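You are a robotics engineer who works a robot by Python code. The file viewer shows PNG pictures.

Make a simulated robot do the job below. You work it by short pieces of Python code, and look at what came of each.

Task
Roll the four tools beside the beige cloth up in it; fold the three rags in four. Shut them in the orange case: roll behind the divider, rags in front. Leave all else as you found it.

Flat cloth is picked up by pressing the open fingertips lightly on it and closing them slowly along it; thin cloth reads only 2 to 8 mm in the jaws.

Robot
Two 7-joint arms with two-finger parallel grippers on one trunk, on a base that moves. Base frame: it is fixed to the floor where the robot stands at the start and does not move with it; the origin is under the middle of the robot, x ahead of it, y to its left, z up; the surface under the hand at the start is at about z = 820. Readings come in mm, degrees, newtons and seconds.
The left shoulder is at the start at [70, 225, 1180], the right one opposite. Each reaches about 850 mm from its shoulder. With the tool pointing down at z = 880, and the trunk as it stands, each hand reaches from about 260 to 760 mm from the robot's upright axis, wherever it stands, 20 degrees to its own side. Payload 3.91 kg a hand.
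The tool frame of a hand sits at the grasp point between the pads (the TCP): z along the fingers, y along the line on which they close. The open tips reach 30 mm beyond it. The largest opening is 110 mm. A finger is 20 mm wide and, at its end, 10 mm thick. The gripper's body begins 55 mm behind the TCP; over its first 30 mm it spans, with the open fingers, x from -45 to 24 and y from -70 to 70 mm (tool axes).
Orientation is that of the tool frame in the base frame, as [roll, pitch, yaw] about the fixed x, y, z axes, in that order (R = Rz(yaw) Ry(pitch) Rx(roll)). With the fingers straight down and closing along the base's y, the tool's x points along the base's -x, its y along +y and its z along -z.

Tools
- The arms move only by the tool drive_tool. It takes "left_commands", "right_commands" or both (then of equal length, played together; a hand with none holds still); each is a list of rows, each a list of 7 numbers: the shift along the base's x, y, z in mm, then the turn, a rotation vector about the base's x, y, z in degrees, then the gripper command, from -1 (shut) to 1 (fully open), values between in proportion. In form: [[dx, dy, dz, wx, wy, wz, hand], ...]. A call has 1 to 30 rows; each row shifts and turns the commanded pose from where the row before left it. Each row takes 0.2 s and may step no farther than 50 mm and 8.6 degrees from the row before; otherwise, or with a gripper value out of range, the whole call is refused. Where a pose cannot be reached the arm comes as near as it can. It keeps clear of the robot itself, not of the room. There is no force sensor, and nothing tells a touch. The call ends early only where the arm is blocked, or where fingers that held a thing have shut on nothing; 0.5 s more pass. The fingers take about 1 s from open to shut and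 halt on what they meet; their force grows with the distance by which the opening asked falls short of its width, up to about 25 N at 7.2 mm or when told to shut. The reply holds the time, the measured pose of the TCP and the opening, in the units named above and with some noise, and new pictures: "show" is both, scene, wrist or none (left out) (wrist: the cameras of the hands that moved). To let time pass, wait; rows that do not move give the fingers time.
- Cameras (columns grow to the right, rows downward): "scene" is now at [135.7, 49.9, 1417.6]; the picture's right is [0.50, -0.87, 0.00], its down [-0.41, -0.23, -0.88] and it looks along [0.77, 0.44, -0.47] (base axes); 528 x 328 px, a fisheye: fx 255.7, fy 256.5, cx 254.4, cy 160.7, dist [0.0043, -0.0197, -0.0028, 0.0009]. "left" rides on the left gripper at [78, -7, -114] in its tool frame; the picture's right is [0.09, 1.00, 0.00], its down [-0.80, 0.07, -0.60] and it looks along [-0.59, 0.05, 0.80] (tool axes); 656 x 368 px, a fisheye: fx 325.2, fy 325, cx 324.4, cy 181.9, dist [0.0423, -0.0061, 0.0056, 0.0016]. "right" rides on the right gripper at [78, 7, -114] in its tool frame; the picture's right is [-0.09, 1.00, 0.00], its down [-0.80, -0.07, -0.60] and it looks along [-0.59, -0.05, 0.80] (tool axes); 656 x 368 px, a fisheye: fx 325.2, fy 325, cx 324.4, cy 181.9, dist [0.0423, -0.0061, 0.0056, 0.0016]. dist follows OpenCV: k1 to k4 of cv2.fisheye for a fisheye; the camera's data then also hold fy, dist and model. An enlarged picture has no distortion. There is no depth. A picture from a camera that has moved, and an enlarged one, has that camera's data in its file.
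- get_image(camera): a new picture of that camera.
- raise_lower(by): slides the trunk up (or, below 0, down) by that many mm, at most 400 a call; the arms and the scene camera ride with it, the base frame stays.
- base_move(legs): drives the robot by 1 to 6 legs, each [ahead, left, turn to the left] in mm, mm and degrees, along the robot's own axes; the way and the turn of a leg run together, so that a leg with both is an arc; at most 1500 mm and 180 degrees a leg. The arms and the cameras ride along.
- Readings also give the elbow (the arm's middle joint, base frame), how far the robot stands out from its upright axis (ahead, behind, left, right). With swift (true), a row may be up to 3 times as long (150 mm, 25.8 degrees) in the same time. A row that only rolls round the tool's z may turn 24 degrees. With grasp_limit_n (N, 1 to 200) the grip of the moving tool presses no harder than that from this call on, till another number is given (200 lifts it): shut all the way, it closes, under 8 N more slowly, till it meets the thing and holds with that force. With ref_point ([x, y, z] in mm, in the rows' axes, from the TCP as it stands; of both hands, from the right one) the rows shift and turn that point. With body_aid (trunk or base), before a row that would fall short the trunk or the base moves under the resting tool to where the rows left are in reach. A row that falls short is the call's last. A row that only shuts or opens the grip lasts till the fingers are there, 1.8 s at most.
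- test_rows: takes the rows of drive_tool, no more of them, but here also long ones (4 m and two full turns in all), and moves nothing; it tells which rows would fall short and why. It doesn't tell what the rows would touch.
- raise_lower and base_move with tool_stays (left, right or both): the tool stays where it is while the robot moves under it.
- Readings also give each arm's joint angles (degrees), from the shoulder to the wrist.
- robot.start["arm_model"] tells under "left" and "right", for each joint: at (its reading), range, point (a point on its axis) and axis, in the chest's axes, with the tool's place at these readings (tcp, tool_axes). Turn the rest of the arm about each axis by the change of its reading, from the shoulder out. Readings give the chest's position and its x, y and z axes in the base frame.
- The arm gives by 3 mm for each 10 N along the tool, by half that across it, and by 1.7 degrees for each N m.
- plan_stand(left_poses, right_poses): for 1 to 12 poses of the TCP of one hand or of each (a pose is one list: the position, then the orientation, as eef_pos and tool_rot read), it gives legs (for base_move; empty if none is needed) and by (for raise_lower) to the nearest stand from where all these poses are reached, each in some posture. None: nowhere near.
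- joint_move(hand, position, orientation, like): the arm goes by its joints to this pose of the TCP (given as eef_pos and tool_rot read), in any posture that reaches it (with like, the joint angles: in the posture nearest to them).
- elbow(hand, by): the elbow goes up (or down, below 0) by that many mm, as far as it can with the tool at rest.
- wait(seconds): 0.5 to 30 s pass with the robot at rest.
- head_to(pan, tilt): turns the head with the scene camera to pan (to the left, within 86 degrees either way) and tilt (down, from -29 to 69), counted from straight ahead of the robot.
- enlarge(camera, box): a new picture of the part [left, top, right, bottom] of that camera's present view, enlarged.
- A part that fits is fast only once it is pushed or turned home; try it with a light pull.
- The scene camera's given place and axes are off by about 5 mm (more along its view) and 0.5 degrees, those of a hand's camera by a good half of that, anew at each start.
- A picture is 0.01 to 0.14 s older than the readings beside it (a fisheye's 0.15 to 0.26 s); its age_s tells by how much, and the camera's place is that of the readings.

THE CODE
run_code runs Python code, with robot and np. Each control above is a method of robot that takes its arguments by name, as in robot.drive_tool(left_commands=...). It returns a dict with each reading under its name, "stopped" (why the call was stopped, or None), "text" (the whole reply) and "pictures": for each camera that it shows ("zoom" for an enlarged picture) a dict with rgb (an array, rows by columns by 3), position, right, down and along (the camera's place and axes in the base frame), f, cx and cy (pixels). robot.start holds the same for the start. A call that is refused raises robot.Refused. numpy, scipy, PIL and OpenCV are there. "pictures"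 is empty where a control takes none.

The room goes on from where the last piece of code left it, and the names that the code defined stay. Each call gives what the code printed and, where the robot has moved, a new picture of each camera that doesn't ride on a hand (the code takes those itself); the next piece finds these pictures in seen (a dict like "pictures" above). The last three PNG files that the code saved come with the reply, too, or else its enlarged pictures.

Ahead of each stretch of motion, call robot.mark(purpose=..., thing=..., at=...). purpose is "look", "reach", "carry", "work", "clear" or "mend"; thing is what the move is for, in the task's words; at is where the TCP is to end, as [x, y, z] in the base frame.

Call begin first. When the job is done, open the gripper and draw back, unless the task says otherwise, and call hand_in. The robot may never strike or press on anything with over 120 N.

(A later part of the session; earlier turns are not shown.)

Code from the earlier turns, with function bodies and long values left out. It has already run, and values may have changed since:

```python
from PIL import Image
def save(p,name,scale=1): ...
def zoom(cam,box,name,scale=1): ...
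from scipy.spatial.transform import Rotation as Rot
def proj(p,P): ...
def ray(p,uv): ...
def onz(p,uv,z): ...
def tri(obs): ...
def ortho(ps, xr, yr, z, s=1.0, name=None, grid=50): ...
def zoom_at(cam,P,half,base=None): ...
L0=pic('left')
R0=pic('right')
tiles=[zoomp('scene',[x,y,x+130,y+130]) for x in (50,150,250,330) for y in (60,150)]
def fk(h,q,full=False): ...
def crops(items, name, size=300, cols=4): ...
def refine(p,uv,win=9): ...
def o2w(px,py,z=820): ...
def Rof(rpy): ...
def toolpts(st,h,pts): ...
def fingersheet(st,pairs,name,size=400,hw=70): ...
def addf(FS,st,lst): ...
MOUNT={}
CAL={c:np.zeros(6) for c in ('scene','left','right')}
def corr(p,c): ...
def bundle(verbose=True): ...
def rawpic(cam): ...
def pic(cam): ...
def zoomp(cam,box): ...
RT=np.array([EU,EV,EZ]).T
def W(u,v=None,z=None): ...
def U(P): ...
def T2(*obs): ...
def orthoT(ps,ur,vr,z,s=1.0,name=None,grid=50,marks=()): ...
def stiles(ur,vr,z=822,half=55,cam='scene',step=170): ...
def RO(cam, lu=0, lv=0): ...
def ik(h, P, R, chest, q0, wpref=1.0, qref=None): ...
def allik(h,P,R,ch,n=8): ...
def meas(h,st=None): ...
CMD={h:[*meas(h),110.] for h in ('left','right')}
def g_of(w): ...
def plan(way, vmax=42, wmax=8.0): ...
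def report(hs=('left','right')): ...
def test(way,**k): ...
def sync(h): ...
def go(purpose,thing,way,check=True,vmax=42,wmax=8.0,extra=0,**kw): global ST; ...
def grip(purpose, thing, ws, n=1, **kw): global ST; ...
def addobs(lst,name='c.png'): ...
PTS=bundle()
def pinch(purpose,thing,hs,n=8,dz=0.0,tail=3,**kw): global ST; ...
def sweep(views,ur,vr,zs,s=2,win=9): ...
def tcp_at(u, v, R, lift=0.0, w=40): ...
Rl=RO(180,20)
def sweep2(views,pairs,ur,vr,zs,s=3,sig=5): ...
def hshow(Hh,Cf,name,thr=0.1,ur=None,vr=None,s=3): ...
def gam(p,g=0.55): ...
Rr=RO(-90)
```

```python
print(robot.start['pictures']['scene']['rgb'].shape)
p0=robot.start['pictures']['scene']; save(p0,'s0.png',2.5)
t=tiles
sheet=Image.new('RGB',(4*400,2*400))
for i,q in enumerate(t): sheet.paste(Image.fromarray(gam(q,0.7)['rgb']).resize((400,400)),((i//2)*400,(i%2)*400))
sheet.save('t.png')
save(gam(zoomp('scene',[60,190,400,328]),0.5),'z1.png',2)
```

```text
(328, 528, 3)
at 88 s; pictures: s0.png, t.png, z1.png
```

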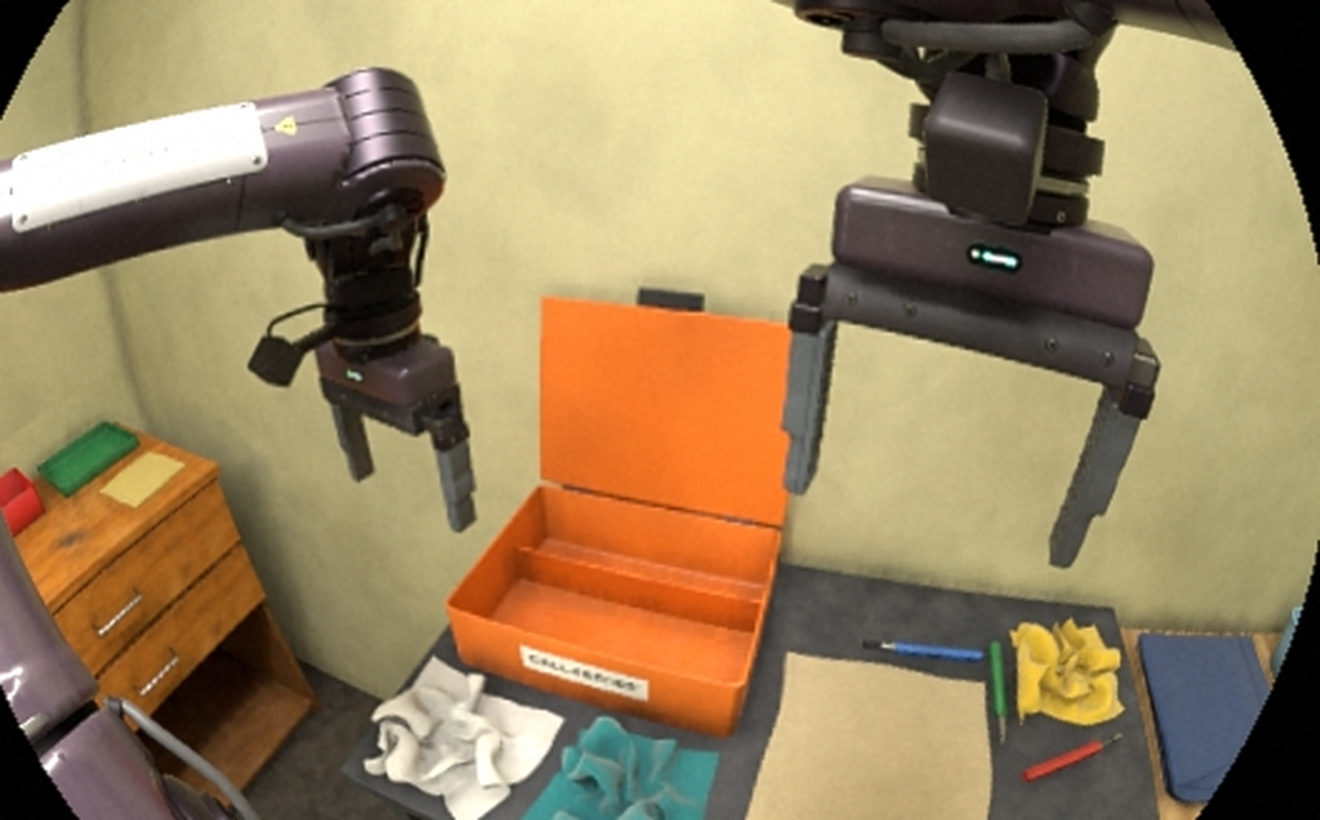

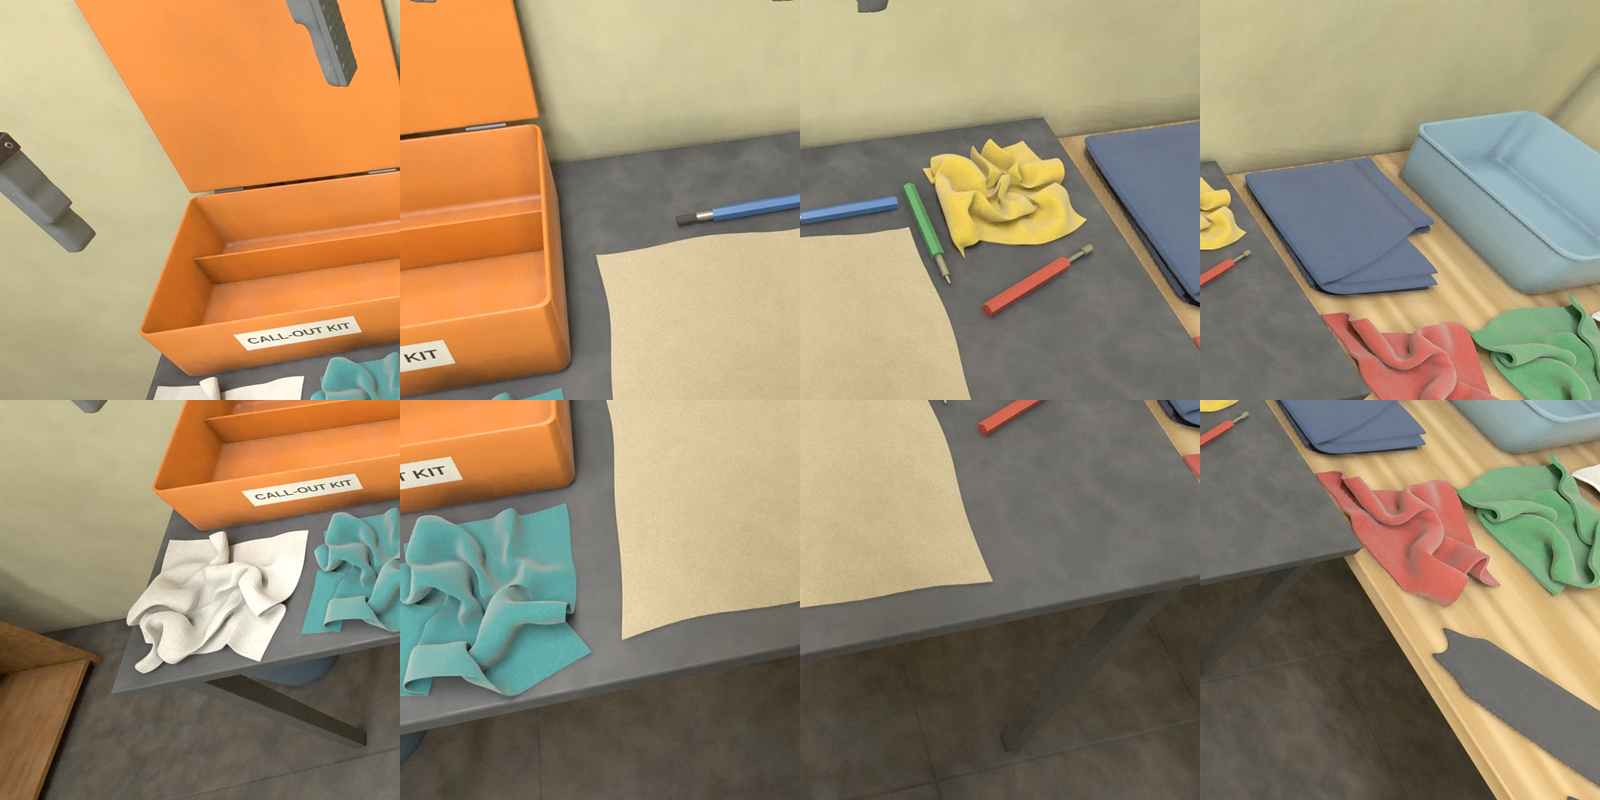

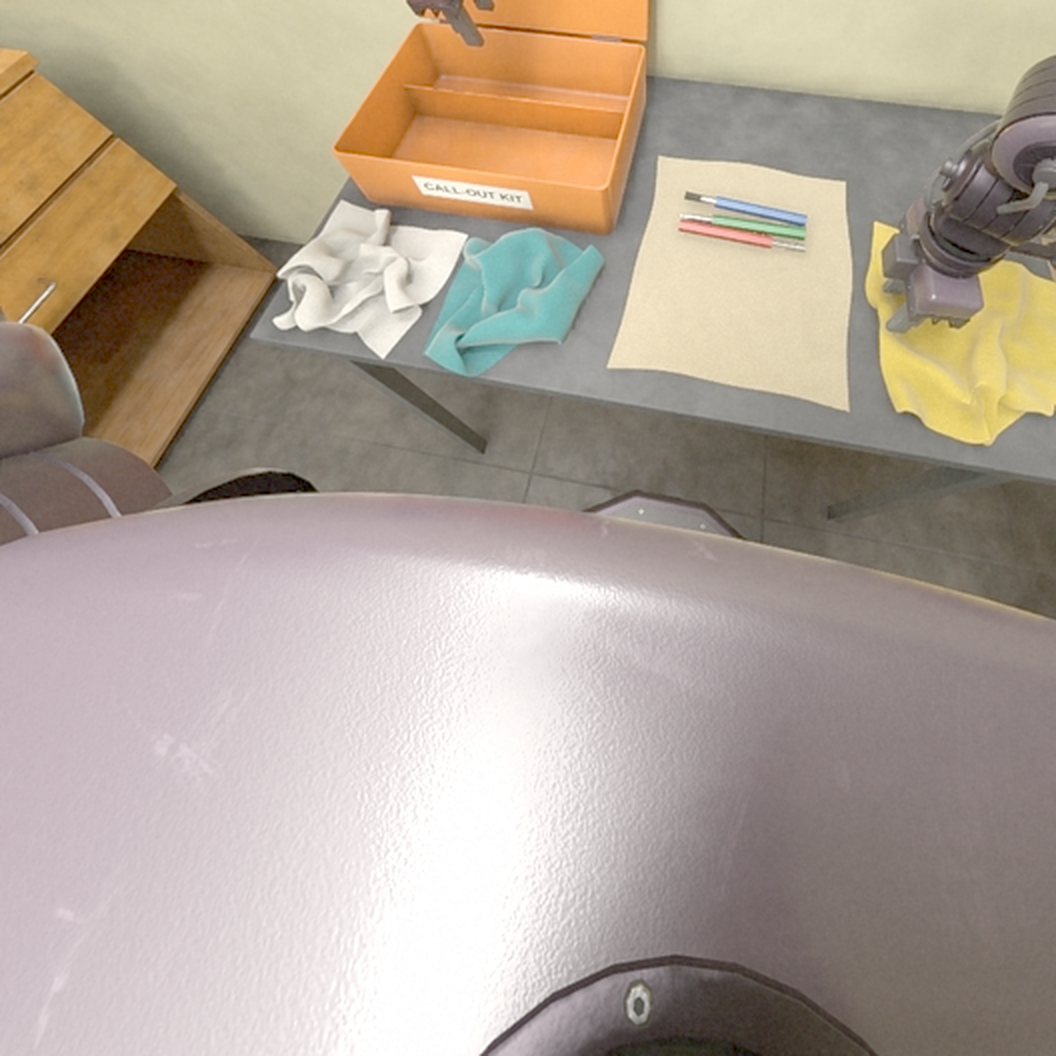

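```python
Lc=corr(L0,CAL['left'])
print('wall foot',[U(onz(Lc,np.array(q)/1.5,0)).round() for q in ((680,118),(800,116))])
def campose(h,P,R):
    Rw=RT@R; base_=L0 if h=='left' else R0
    q={k:base_[k] for k in ('f','fy','cx','cy','dist','model')}
    q['position']=W(P)+Rw@MOUNT[h][0]; Rc=Rw@MOUNT[h][1]; q['right'],q['down'],q['along']=Rc.T
    return corr(q,CAL[h])
G=np.array([[u,v,830] for u in (790,805,820) for v in range(80,380,40)],float)
best=[]
for cam in (-90,-70,-50,-30,0):
  for lu in (0,10,20):
    for lv in (0,15,30):
      for u in (730,750,770,790):
        for v in (-60,-120,-200):
          for z in (900,960):
            R=RO(cam,lu,lv);P=np.array([u,v,z],float)
            wr=P-R[:,2]*190
            if np.linalg.norm(wr-[130,-297,1180])>635: continue
            ext=(np.array([[x,y,zz] for x,y,zz in ((100,25,-120),(100,-25,-120),(-45,70,-55),(-45,-70,-55),(24,70,-55),(24,-70,-55),(0,30,30),(0,-30,30))])@R.T+P)
            if ext[:,0].max()>825 or ext[:,1].max()>30: continue
            c=campose('right',P,R);o=U(c['position']);uv=proj(c,G@RT.T)
            ok=(uv[:,0]>5)&(uv[:,0]<650)&(uv[:,1]>5)&(uv[:,1]<np.where((uv[:,0]>95)&(uv[:,0]<560),205,280))&~((uv[:,1]>110)&(uv[:,0]>220)&(uv[:,0]<430))
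            f=(52-o[1])/(G[:,1]-o[1]);X=o+f[:,None]*(G-o)
            ok&=X[:,0]>783+0.15*np.maximum(X[:,2]-924,0)
            best.append((ok.mean(),cam,lu,lv,u,v,z,o.round()))
best.sort(key=lambda b:-b[0])
for b in best[:12]: print(b)
```

```text
wall foot [array([827., 830.,   0.]), array([ 825., 1228.,    0.])]
(np.float64(1.0), -30, 20, 30, 750, -200, 900, array([ 776., -300.,  991.]))
(np.float64(1.0), 0, 10, 30, 730, -120, 900, array([ 787., -186., 1006.]))
(np.float64(1.0), 0, 10, 30, 730, -200, 900, array([ 787., -266., 1006.]))
(np.float64(1.0), 0, 10, 30, 730, -200, 960, array([ 787., -266., 1066.]))
(np.float64(1.0), 0, 20, 15, 770, -60, 900, array([ 804.,  -99., 1027.]))
(np.float64(1.0), 0, 20, 15, 770, -60, 960, array([ 804.,  -99., 1087.]))
(np.float64(1.0), 0, 20, 15, 770, -120, 900, array([ 804., -159., 1027.]))
(np.float64(1.0), 0, 20, 15, 770, -120, 960, array([ 804., -159., 1087.]))
(np.float64(1.0), 0, 20, 15, 770, -200, 960, array([ 804., -239., 1087.]))
(np.float64(1.0), 0, 20, 30, 750, -60, 900, array([ 786., -129., 1013.]))
(np.float64(1.0), 0, 20, 30, 750, -120, 900, array([ 786., -189., 1013.]))
(np.float64(1.0), 0, 20, 30, 750, -200, 900, array([ 786., -269., 1013.]))
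at 88 s; pictures: none, as the robot has not moved
```

```python
go('look','fourth tool (behind the case?)',{'right':[((500,-275,905),RO(-85,3,3),36,25),((742,-200,915),RO(-35,18,28),36)]})
save(gam(pic('right'),0.6),'r.png',1.8)
save(gam(zoom_at('right',W(805,200,830),70),0.5),'z1.png',1.4)
```

```text
10 rows: every row is in reach
right: at [ 741.7 -199.3  915. ] err [-0.3  0.7  0. ] roterr [ 0.1 -0.   0.3] width 36.1 q [103, 30, -123, 70, -33, 25, -1] elbow [ 397. -432. 1227.]
t 90.0 chest z 1178.8 stopped: None
at 90 s; pictures: scene, r.png, z1.png
```

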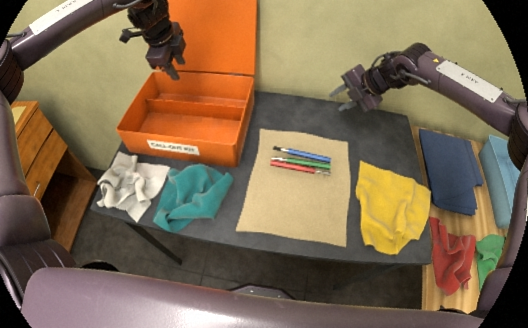

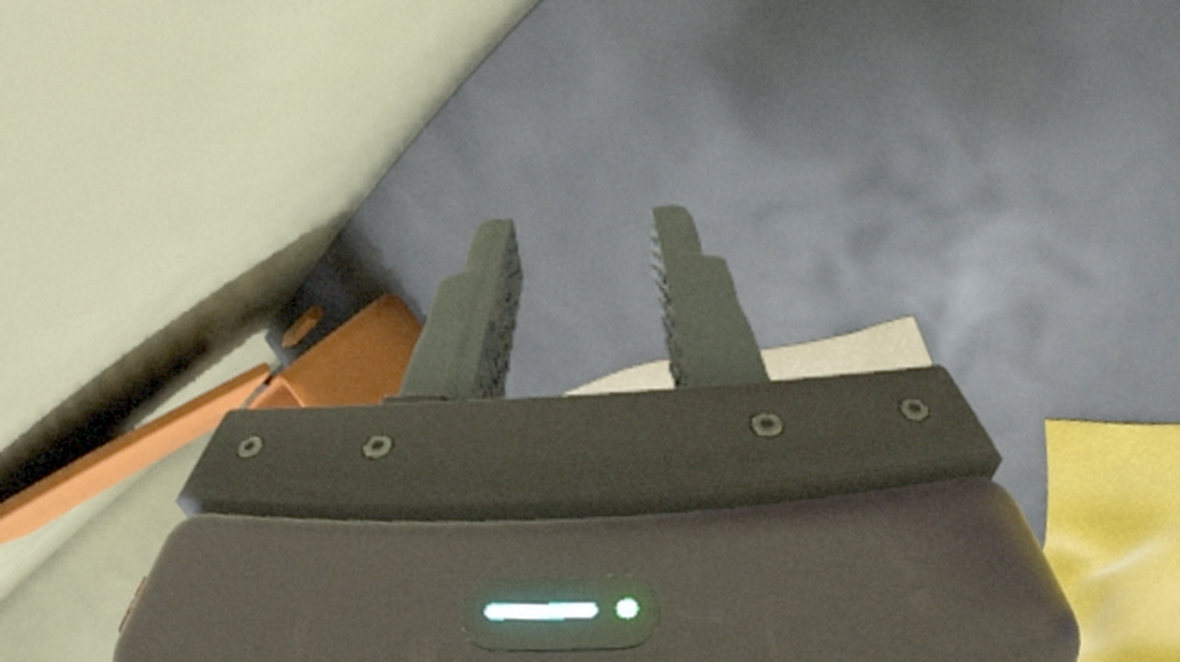

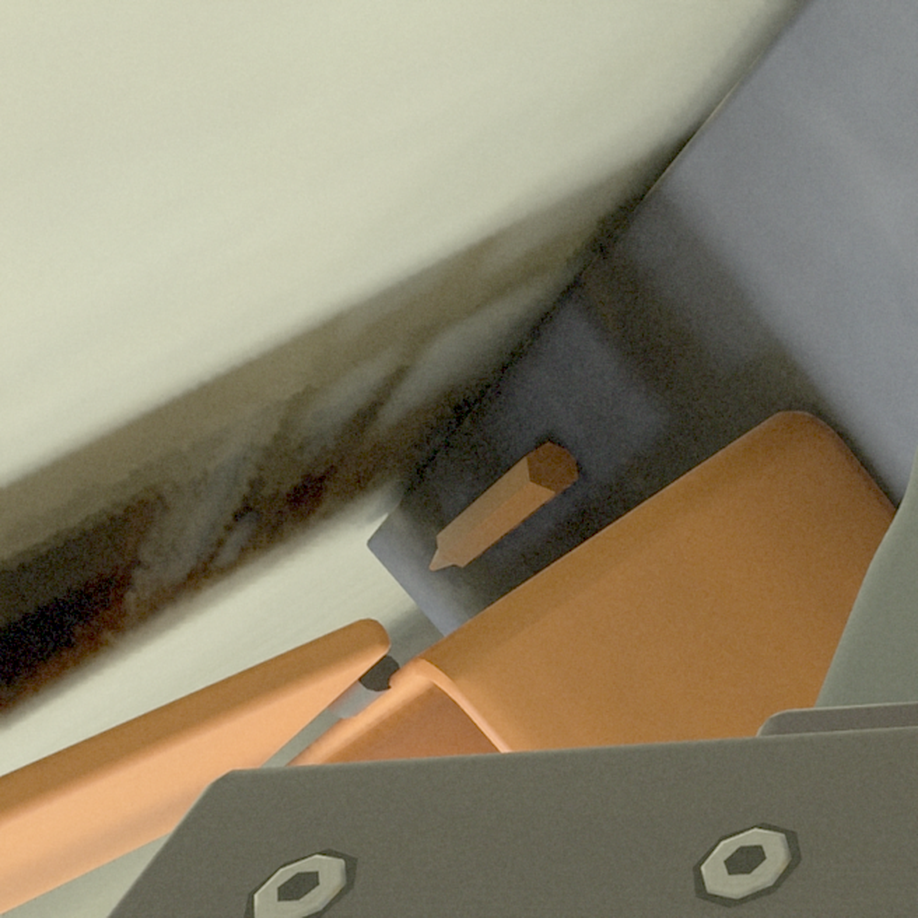

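```python
zp=zoom_at('right',W(800,240,830),40)
save(gam(zp,0.45),'z1.png',1.5)
zq=zoom_at('right',W(805,200,830),70); k=1.4
def at(p,px,z,k): return U(onz(p,(np.array(px)+.5)/k-.5,z)).round(1)
print('butt centre',at(zq,(553,466),826.5,k),'shoulder',at(zq,(448,549),826.5,k),'tip',at(zq,(430,570),826.5,k))
print('table corner',at(zq,(368,543),819,k),'table back edge',at(zq,(700,130),819,k),at(zq,(560,295),819,k))
print('case foot',at(zq,(790,412),821,k),'table left edge',at(zq,(440,635),819,k))
def onv(p,px,v,k):
    o,d=ray(p,(np.array(px)+.5)/k-.5);o=U(o);d=U(d);return (o+d*(v-o[1])/d[1]).round(1)
print('lid corner outer',onv(zq,(375,620),52,k),'inner',onv(zq,(388,650),52,k),'hinge',onv(zq,(380,674),85,k),'rim',onv(zq,(420,658),58,k),'lid up',onv(zq,(0,775),52,k))
print(U(zq['position']))
```

```text
butt centre [800.2 188.9 826.5] shoulder [803.5 315.1 826.5] tip [802.5 347.4 826.5]
table corner [826.8 414.5 819. ] table back edge [831.1  22.  819. ] [831.3 129.2 819. ]
case foot [774.2  63.4 821. ] table left edge [783.4 421.9 819. ]
lid corner outer [784.9  52.  920.4] inner [779.   52.  922.1] hinge [776.8  85.  918.6] rim [774.6  58.  917.3] lid up [796.5  52.  978.9]
[ 768.99150046 -301.49100776 1003.59905944]
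at 90 s; pictures: z1.png
```

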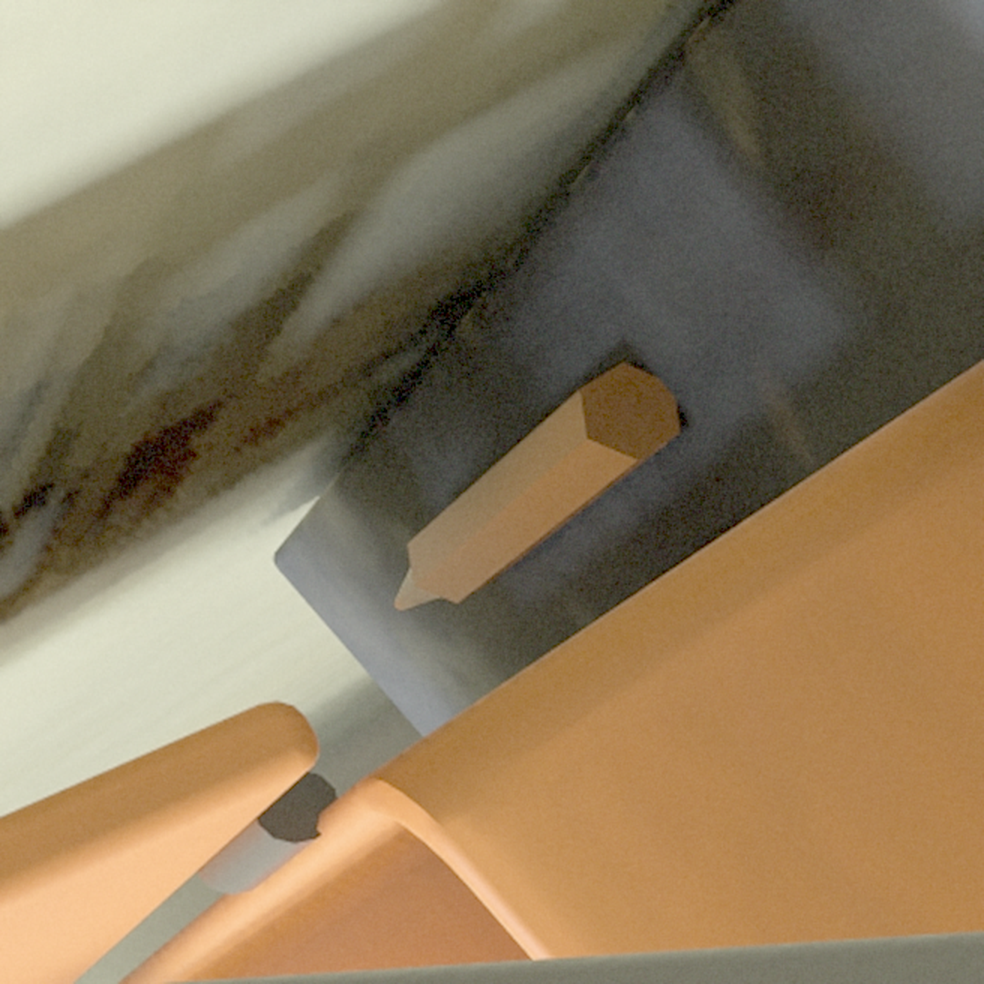

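```python
# gripper rail half length from the hand camera
pl=pic('left'); P,R=meas('left')
def totool(p,px,h,axis,val):
    P,R=meas(h); o,d=ray(p,px); o=R.T@(U(o)-P); d=R.T@U(d); return (o+d*(val-o[axis])/d[axis]).round(1)
print('rail corners',[totool(pl,np.array(q)/1.8,'left',2,-55) for q in ((222,405),(918,447))],[totool(pl,np.array(q)/1.8,'left',0,24) for q in ((168,497),(962,540),(180,517),(945,556))])
zs_=stiles((520,790),(40,400),900,step=140); zl_=stiles((520,790),(40,330),880,cam='left',step=140)
orthoT(zs_,(500,800),(30,400),881,2.5,'o1.png',grid=20); orthoT(zl_,(500,800),(30,400),881,2.5,'o2.png',grid=20)
print('divider top, left cam',[at(pl,(488,20),z,1.8) for z in (878,882)],[at(pl,(488,220),z,1.8) for z in (878,882)])
for du,dz in ((0,0),(35,0),(35,-60),(0,-100),(60,0)):
    ch=np.array([66+du,-72,1180+dz,0.])
    o=allik('left',(760,190,850),RO(90,0,35),ch); print(du,dz,[(round(m),q.round().astype(int).tolist()) for m,q,el in o[:3]])
```

```text
rail corners [array([ 22.3, -56. , -55. ]), array([ 22.1,  54.7, -55. ])] [array([ 24. , -54.8, -74.2]), array([ 24. ,  52.4, -74.8]), array([ 24. , -51.5, -76.9]), array([ 24. ,  48.2, -77.1])]
divider top, left cam [array([686.8, 292. , 878. ]), array([686.1, 292.5, 882. ])] [array([688.8, 201.5, 878. ]), array([688.1, 203.5, 882. ])]
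0 0 [(20, [65, 2, -37, 22, -5, -91, -72]), (8, [83, -12, 139, 19, 16, 72, 119])]
35 0 [(15, [58, 7, -29, 39, -40, -100, -41]), (14, [56, 8, -29, 41, -34, -101, -46]), (4, [87, -19, 120, 33, 49, 56, 147])]
35 -60 [(6, [55, 11, -34, 54, -3, -109, -76]), (6, [55, 10, -32, 53, -8, -109, -72])]
0 -100 [(10, [69, 5, -28, 33, -30, -105, -55]), (9, [97, -14, 135, 28, 40, 72, 133])]
60 0 [(9, [47, 12, -35, 58, -3, -106, -72]), (0, [85, -8, -147, 19, -83, 21, 30])]
at 90 s; pictures: o1.png, o2.png
```

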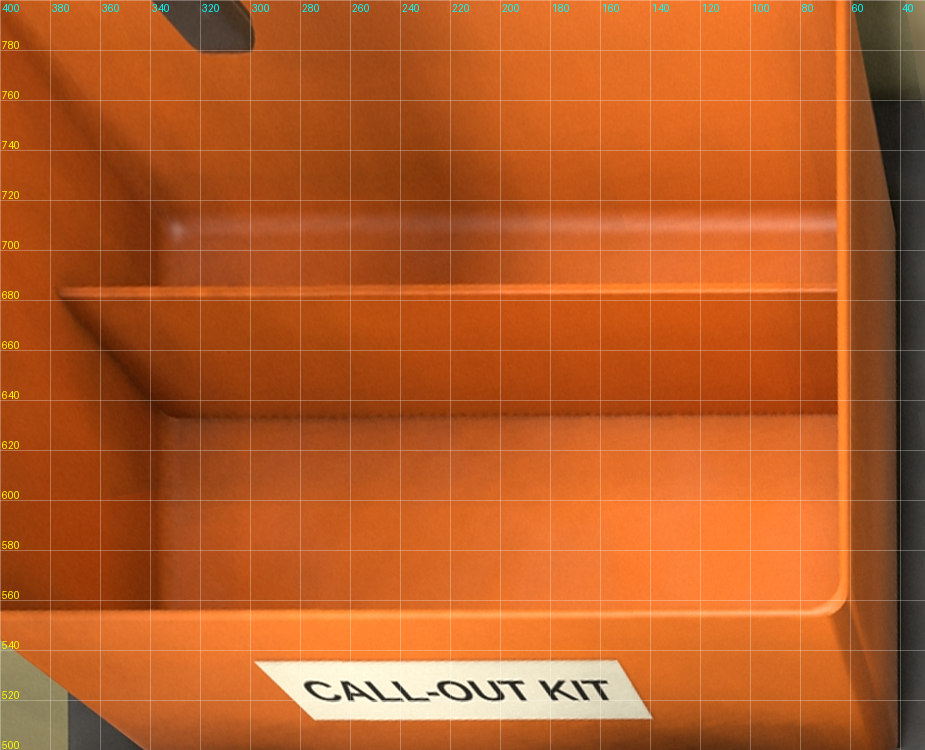

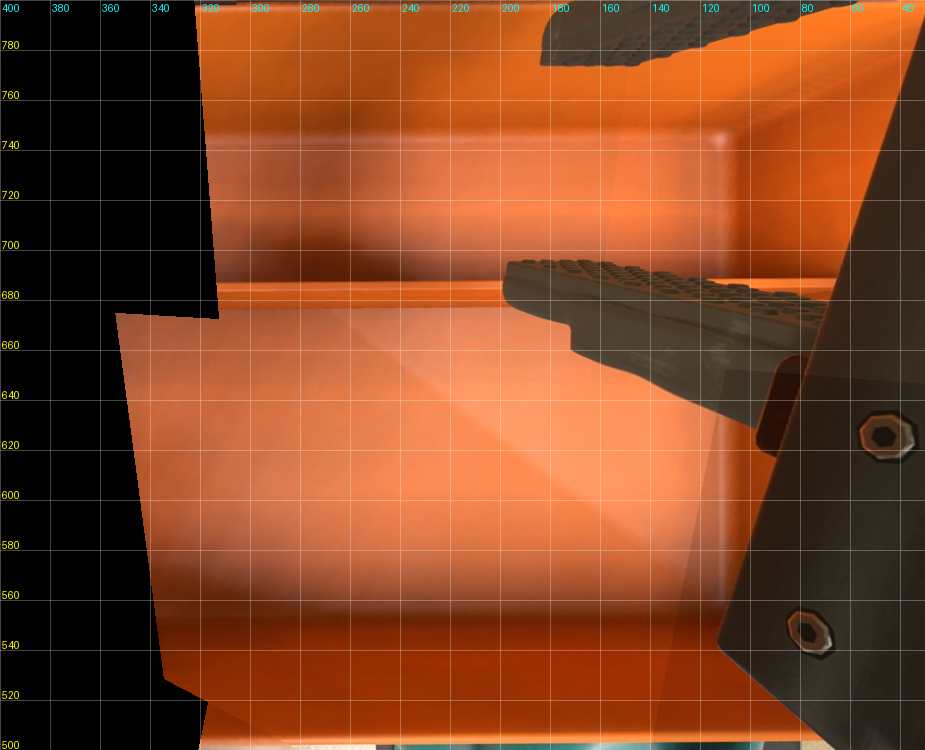

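```python
robot.mark(purpose="reach",thing="orange case (fourth tool behind it)",at=[float(x) for x in W(CMD['left'][0])])
ST=robot.base_move(legs=[[70,0,0]],tool_stays='both')
print(ST['stopped'],U([*ST['robot x, y, heading'][:2],0]),ST['robot x, y, heading'][2]); report()
for h in ('left','right'): sync(h)
way={'left':[((686,150,975),RO(90,4),34),((686,135,925),RO(90),30,25)],'right':[((690,-215,945),RO(-65,8,12),40),((650,-215,950),RO(-90),44)]}
go('reach','orange case',way)
save(pic('left'),'r.png',1.5)
orthoT(stiles((640,740),(60,220),880,cam='left',step=100),(640,740),(60,220),879,5,'o2.png',grid=20);
```

```text
None [133.16383996 -71.93498263   0.        ] 11.1
left: at [ 685.   239.2 1015.5] err [ 0.  -0.8  0.5] roterr [-0.2 -0.1  0.1] width 39.5 q [123, 57, -117, 100, -74, 6, 42] elbow [ 358.  396. 1269.]
right: at [ 741.7 -199.3  915.5] err [-0.3  0.7  0.5] roterr [ 0.2 -0.1  0.1] width 36.1 q [106, 41, -122, 90, -34, 15, 1] elbow [ 434. -480. 1234.]
t 92.1 chest z 1179.0 stopped: None
9 rows: every row is in reach
left: at [685.4 135.8 925. ] err [-0.6  0.8  0. ] roterr [-0.1 -0.   0.3] width 30.4 q [111, 32, -121, 85, -72, 19, 51] elbow [ 452.  300. 1265.]
right: at [ 650.6 -215.4  949.5] err [ 0.6 -0.4 -0.5] roterr [-0.1  0.1  0.2] width 42.9 q [115, 29, -118, 94, -73, 20, 62] elbow [ 454. -423. 1283.]
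t 95.5 chest z 1178.2 stopped: None
at 95 s; pictures: scene, r.png, o2.png
```

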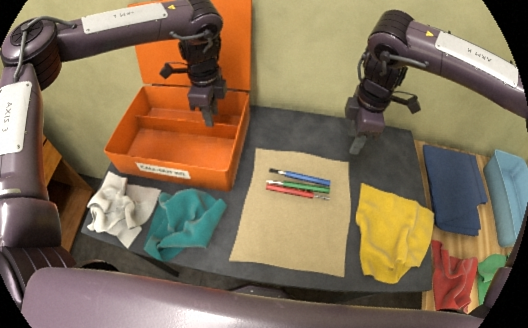

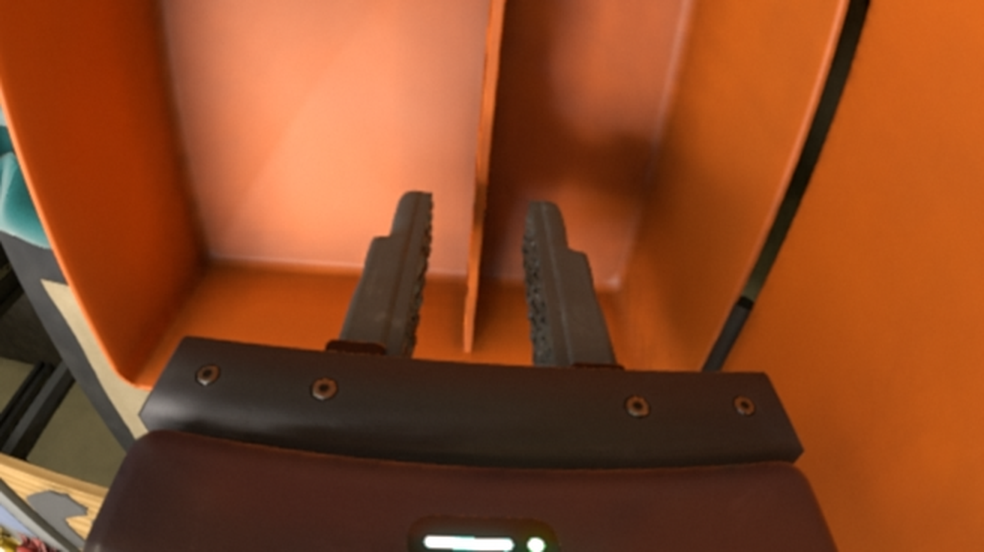

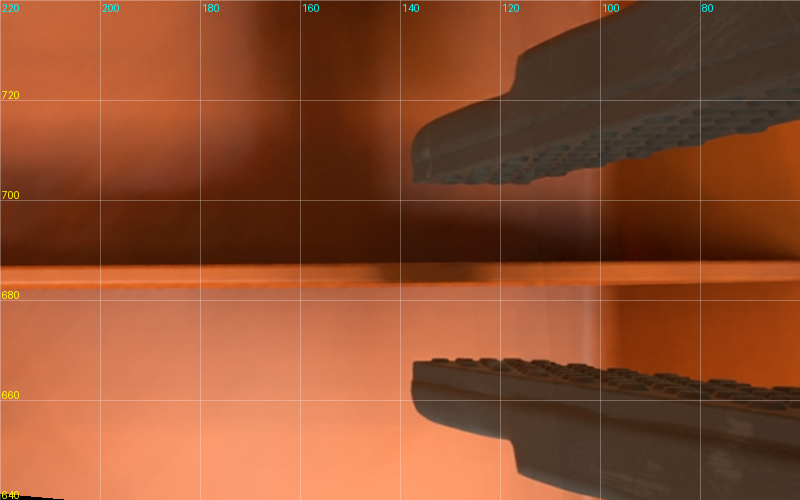

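```python
lab0=U(PTS['lab_tr']); 
def label_pos():
    b=pic('scene'); out=[]
    for n in ('lab_tl','lab_tr'):
        P=PTS[n]+W(CASE); z=zoom_at('scene',P,30,b); uv=refine(z,proj(z,P)[0],14); out.append((U(onz(z,uv,P[2]))-U(PTS[n])).round(1))
    return out
CASE=np.zeros(3); print(label_pos())
go('reach','orange case',{'left':[((686.4,135,884),RO(90.1),24,20)]})
grip('reach','orange case',{'left':0})
go('work','orange case (slide aside for the fourth tool)',{'left':[((686,139,884),None,0,2)]})
CASE=np.array([0,3.,0]); print(label_pos())
```

```text
[array([0.3, 0.6, 0. ]), array([0.2, 0.3, 0. ])]
3 rows: every row is in reach
left: at [685.7 135.3 883. ] err [-0.7  0.3 -1. ] roterr [-0.1  0.2  0.1] width 24.3 q [107, 31, -124, 84, -67, 17, 52] elbow [ 459.  295. 1247.]
t 96.6 chest z 1178.8 stopped: None
left: at [686.5 135.4 883.2] err [ 0.1  0.4 -0.8] roterr [-0.1 -0.   0.3] width 3.8 q [107, 31, -124, 84, -67, 17, 52] elbow [ 459.  295. 1247.]
t 97.3 chest z 1178.7 stopped: None
3 rows: every row is in reach
left: at [685.9 136.7 883.2] err [-0.1 -2.3 -0.8] roterr [-0.2 -0.   0.1] width 3.8 q [107, 32, -124, 84, -67, 17, 52] elbow [ 459.  298. 1247.]
t 98.3 chest z 1178.7 stopped: None
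[array([-0. ,  1.4,  0. ]), array([-0.2,  1.3,  0. ])]
at 98 s; pictures: scene, 453_zoom.png, 460_zoom.png, 461_zoom.png
```

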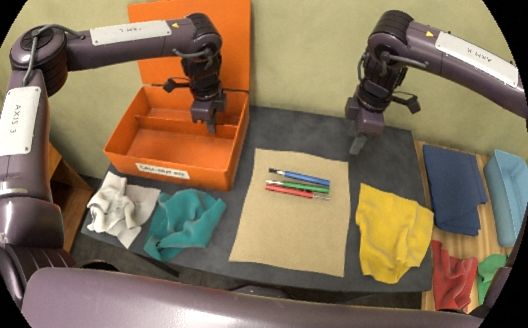

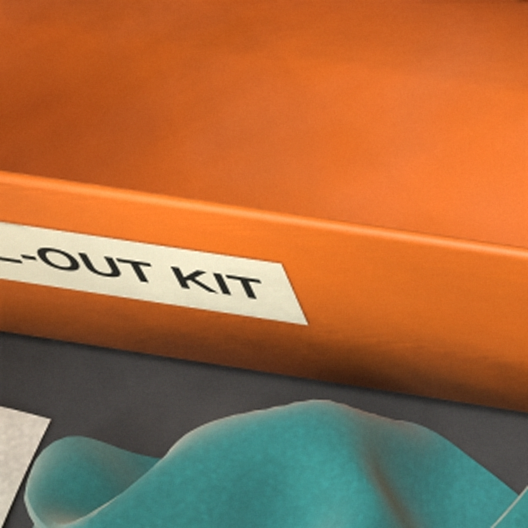

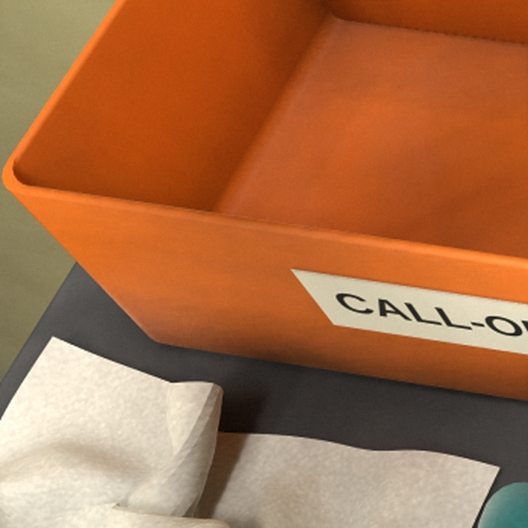

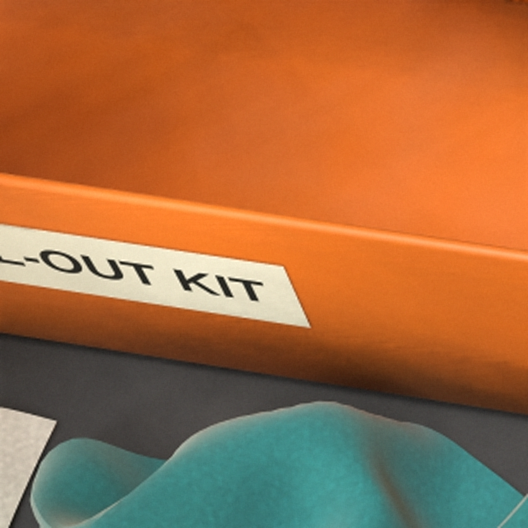

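```python
go('work','orange case (slide aside for the fourth tool)',{'left':[((684.5,151,884.5),None,0,4)]})
CASE=np.array([-1,13.,0]); print(label_pos())
save(pic('left'),'r.png',1.5)
```

```text
4 rows: every row is in reach
left: at [684.  148.4 883.3] err [-0.5 -2.6 -1.2] roterr [-0.4  0.  -0.2] width 4.2 q [108, 33, -124, 84, -67, 17, 50] elbow [ 454.  306. 1247.]
t 99.4 chest z 1178.7 stopped: None
[array([-0.2, 12.4, -0. ]), array([-1.6, 12.2,  0. ])]
at 99 s; pictures: scene, r.png
```

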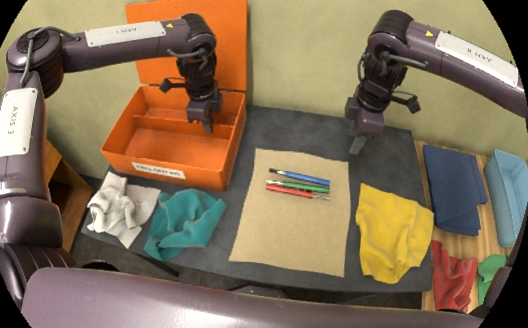

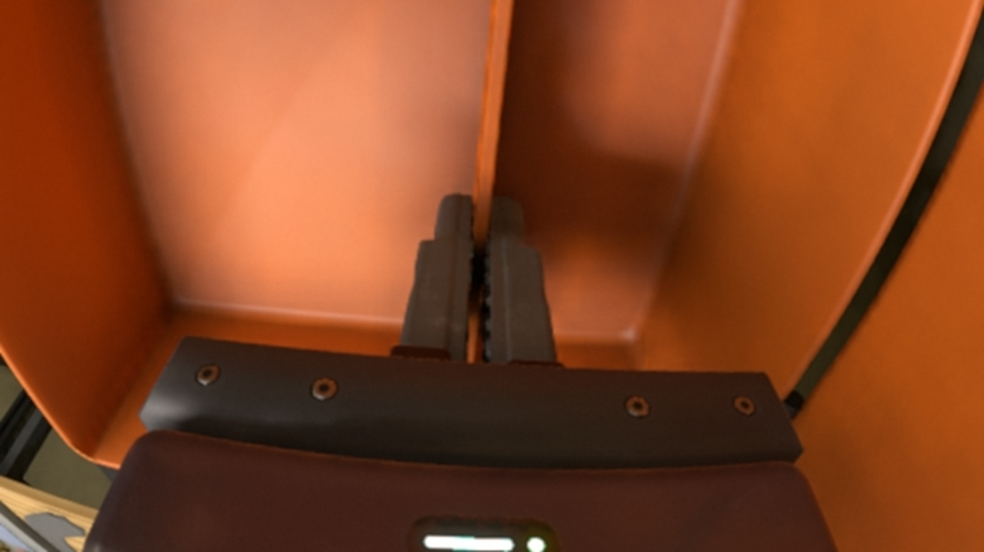

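```python
go('work','orange case (slide aside for the fourth tool)',{'left':[((683.5,225,884.5),None,0,12)]})
CASE=np.array([-2,86.,0]); print(label_pos())
orthoT(stiles((500,800),(100,500),900,step=150),(480,800),(0,520),917,2.2,'o1.png',grid=20);
```

```text
7 rows: every row is in reach
left: at [683.1 225.3 881.9] err [-0.4  0.3 -2.6] roterr [-0.7 -0.  -0.2] width 4.2 q [109, 42, -127, 83, -67, 17, 40] elbow [ 429.  342. 1244.]
t 101.2 chest z 1178.7 stopped: None
[array([-1.4, 88.4,  0. ]), array([-3.6, 88. ,  0. ])]
at 101 s; pictures: scene, o1.png
```

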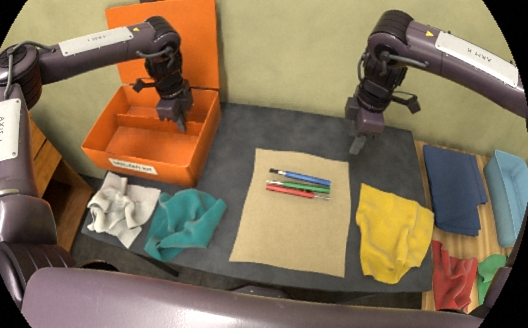

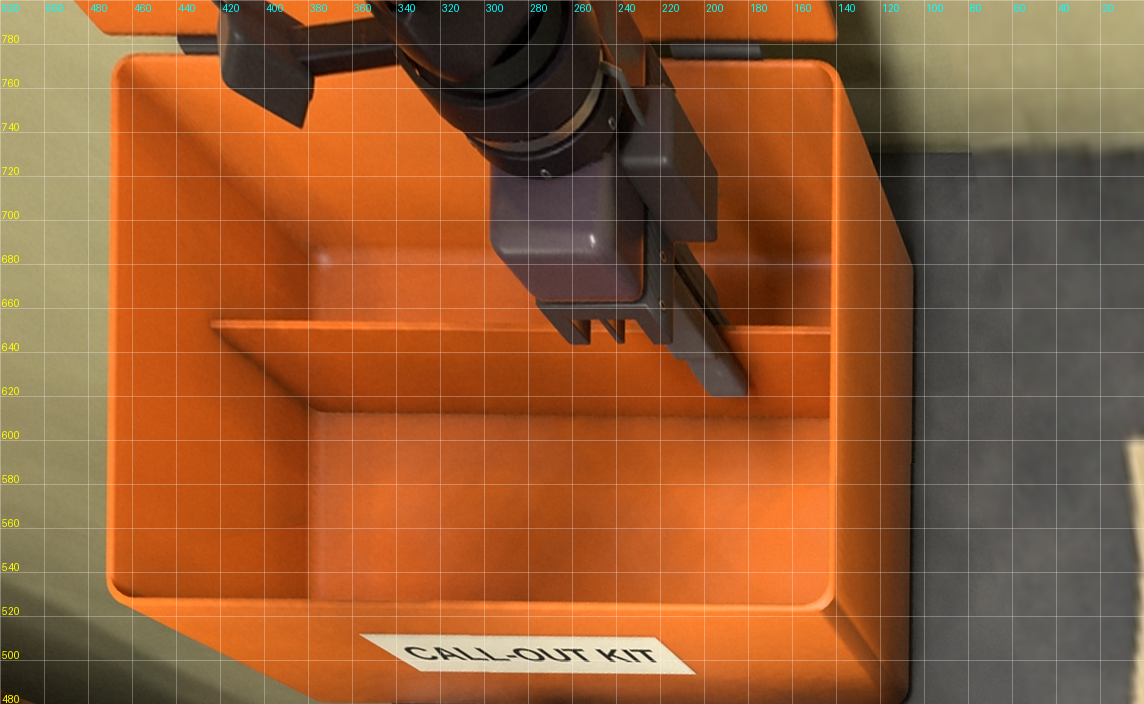

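```python
go('work','orange case (slide aside for the fourth tool)',{'left':[((681,280,881.5),None,0,12),((667,304,881),RO(89.3),0,7)]})
CASE=np.array([-17,166.,0]); print(label_pos())
orthoT(stiles((500,800),(150,570),900,step=150),(480,840),(100,580),917,2.2,'o1.png',grid=20);
save(gam(zoom_at('scene',W(790,200,840),30),0.6),'z1.png',1.5)
```

```text
9 rows: every row is in reach
left: at [667.3 304.5 880.4] err [ 0.3  0.5 -0.6] roterr [-0.4 -0.1 -0.2] width 3.8 q [110, 51, -128, 82, -69, 16, 28] elbow [ 396.  378. 1236.]
t 103.5 chest z 1178.7 stopped: None
[array([-13.8, 167.6,   0. ]), array([-17., 166.,   0.])]
at 103 s; pictures: scene, o1.png, z1.png
```

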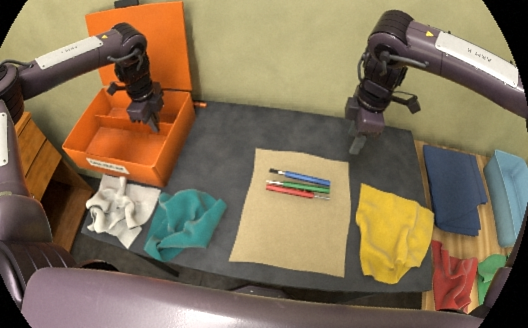

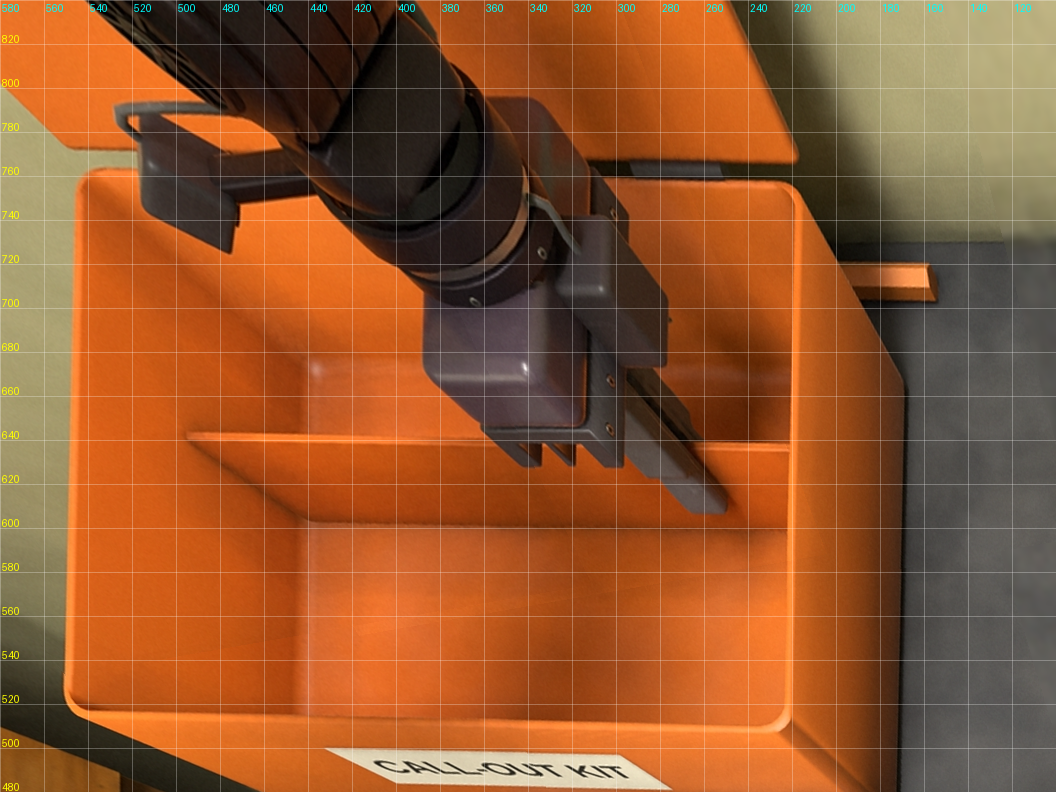

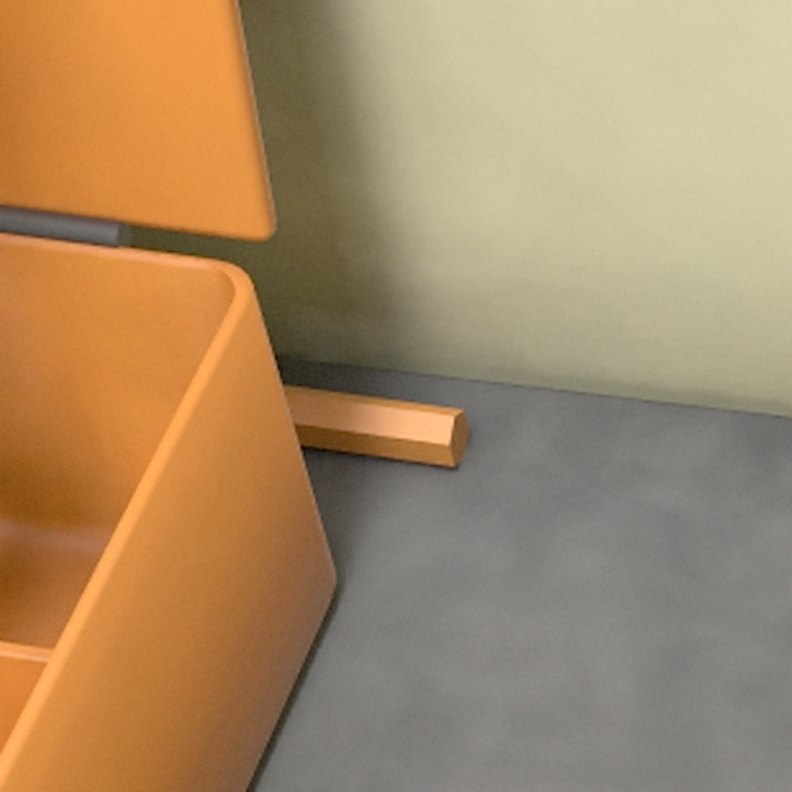

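```python
zz=zoom_at('scene',W(790,200,840),30); print('butt',at(zz,(459,437),826.9,1.5))
go('work','orange case (slide aside for the fourth tool)',{'left':[((666,313,880.5),None,0,5)]})
grip('clear','orange case',{'left':26})
CASE=np.array([-17,174.,0]); print(label_pos())
orthoT(stiles((500,800),(150,570),900,step=150),(480,840),(100,580),917,2.2,'o1.png',grid=20);
def boxes(w):
    h=w/2
    return [((-10,10),(h,h+10),(5,30)),((-10,10),(-h-10,-h),(5,30)),((-11,11),(h,h+16),(-55,5)),((-11,11),(-h-16,-h),(-55,5)),((-24,24),(-57,57),(-105,-55)),((-45,-24),(-20,20),(-115,-68)),((-42,42),(-42,42),(-200,-105)),((60,98),(-26,26),(-135,-96))]
def cloud(P,R,w):
    pts=[]
    for b in boxes(w):
        g=np.meshgrid(*[np.linspace(a,c,max(2,int((c-a)/6)+1)) for a,c in b]); pts.append(np.stack([x.ravel() for x in g],1))
    return np.vstack(pts)@R.T+P
def dbox(X,lo,hi):
    d=np.maximum(np.array(lo)-X,X-np.array(hi)); return (np.linalg.norm(np.maximum(d,0),axis=1)+np.minimum(d.max(1),0)).min()
def clear_case(P,R,w,du=0,dv=0):
    X=cloud(np.array(P,float),R,w); Y=X-[du,dv,0]
    walls=[((524,52,819),(528,383,918)),((771,52,819),(775,383,918)),((524,52,819),(775,56,918)),((524,379,819),(775,383,918)),((684,52,819),(688,383,880)),((524,52,819),(775,383,824))]
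    c=[dbox(Y,*b) for b in walls]
    a=np.radians(9); Z=Y-[778,0,921]; Z=np.stack([Z[:,0]*np.cos(a)-Z[:,2]*np.sin(a),Z[:,1],Z[:,0]*np.sin(a)+Z[:,2]*np.cos(a)],1)
    return dict(zip(('front','rear','right','left','div','floor'),np.round(c,1).tolist()))|{'lid':round(float(dbox(Z,(0,52,0),(8,383,275))),1),'wall':round(float(831-X[:,0].max()),1),'table':round(float(X[:,2].min()-819.4),1)}
Rp=RO(90,0,34)
for w in (86,15):
    P=tcp_at(769,213,Rp,-0.8); print(P.round(1),clear_case(P,Rp,w,-18,174))
```

```text
butt [800.  197.1 826.9]
2 rows: every row is in reach
left: at [666.5 311.1 880.4] err [ 0.5 -1.9 -0.1] roterr [-0.4 -0.1 -0.1] width 4.2 q [110, 52, -128, 81, -69, 16, 27] elbow [ 393.  380. 1235.]
t 104.1 chest z 1178.7 stopped: None
left: at [665.9 314.2 879.9] err [-0.1  1.2 -0.6] roterr [0.  0.1 0. ] width 25.8 q [110, 52, -129, 81, -69, 16, 27] elbow [ 394.  380. 1236.]
t 105.2 chest z 1178.7 stopped: None
[array([-15.6, 175.5,   0. ]), array([-17., 174.,   0.])]
[769.  196.2 850.8] {'front': 200.8, 'rear': 27.4, 'right': 4.7, 'left': 331.7, 'div': 43.8, 'floor': 8.9, 'lid': 2.2, 'wall': 3.0, 'table': 0.9}
[769.  196.2 850.8] {'front': 206.0, 'rear': 4.9, 'right': 4.7, 'left': 331.7, 'div': 65.6, 'floor': 8.9, 'lid': 2.2, 'wall': 5.0, 'table': 0.9}
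at 105 s; pictures: scene, o1.png
```

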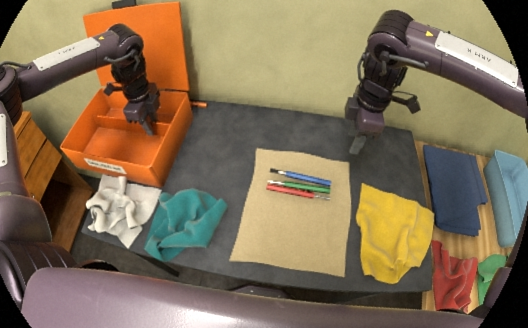

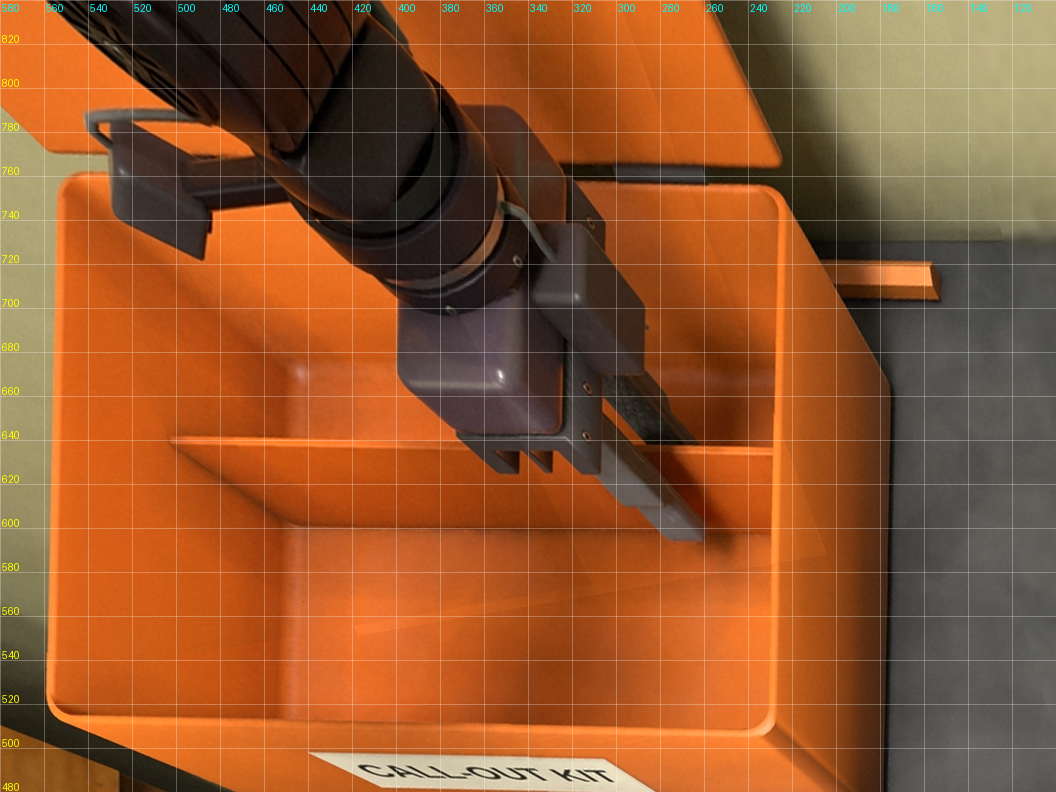

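```python
def poses(way,h,**k):
    rows,_=plan(way,**k); P=np.array(CMD[h][0],float);R=CMD[h][1];out=[]
    for r_ in rows[h]:
        P=P+U(r_[:3]); R=Rot.from_rotvec(U(np.radians(r_[3:6]))).as_matrix()@R; out.append((P,R,55*(r_[6]+1)))
    return out
def pathclear(way,h,du=0,dv=0):
    cs=[clear_case(P,R,max(w,3),du,dv) for P,R,w in poses(way,h)]
    print({k:min(c[k] for c in cs) for k in cs[0]})
Pg=tcp_at(769,213.5,Rp,-0.8); Ppre=Pg-Rp[:,2]*48+[-3,0,0]
way={'left':[((666,305,960),RO(90,0,4),26,30),((700,180,975),RO(90,0,24),70),(Ppre,Rp,84,30)]}
pathclear(way,'left',-18,174)
go('reach','orange tool (pencil)',way)
save(gam(pic('left'),0.7),'r.png',1.5)
orthoT([gam(p,0.6) for p in stiles((720,840),(130,260),827,cam='left',step=120)],(720,840),(130,260),826.9,6,'o2.png',grid=10);
```

```text
{'front': 109.0, 'rear': 31.8, 'right': 23.9, 'left': 171.8, 'div': 8.9, 'floor': 55.3, 'lid': 20.7, 'wall': 7.0, 'table': 40.7}
10 rows: every row is in reach
left: at [766.  170.1 890.3] err [ 0.   0.2 -0.3] roterr [ 0.  -0.1  0. ] width 83.6 q [98, -5, -146, 39, -82, 23, 39] elbow [ 500.  118. 1201.]
t 108.3 chest z 1178.4 stopped: None
at 108 s; pictures: scene, r.png, o2.png
```

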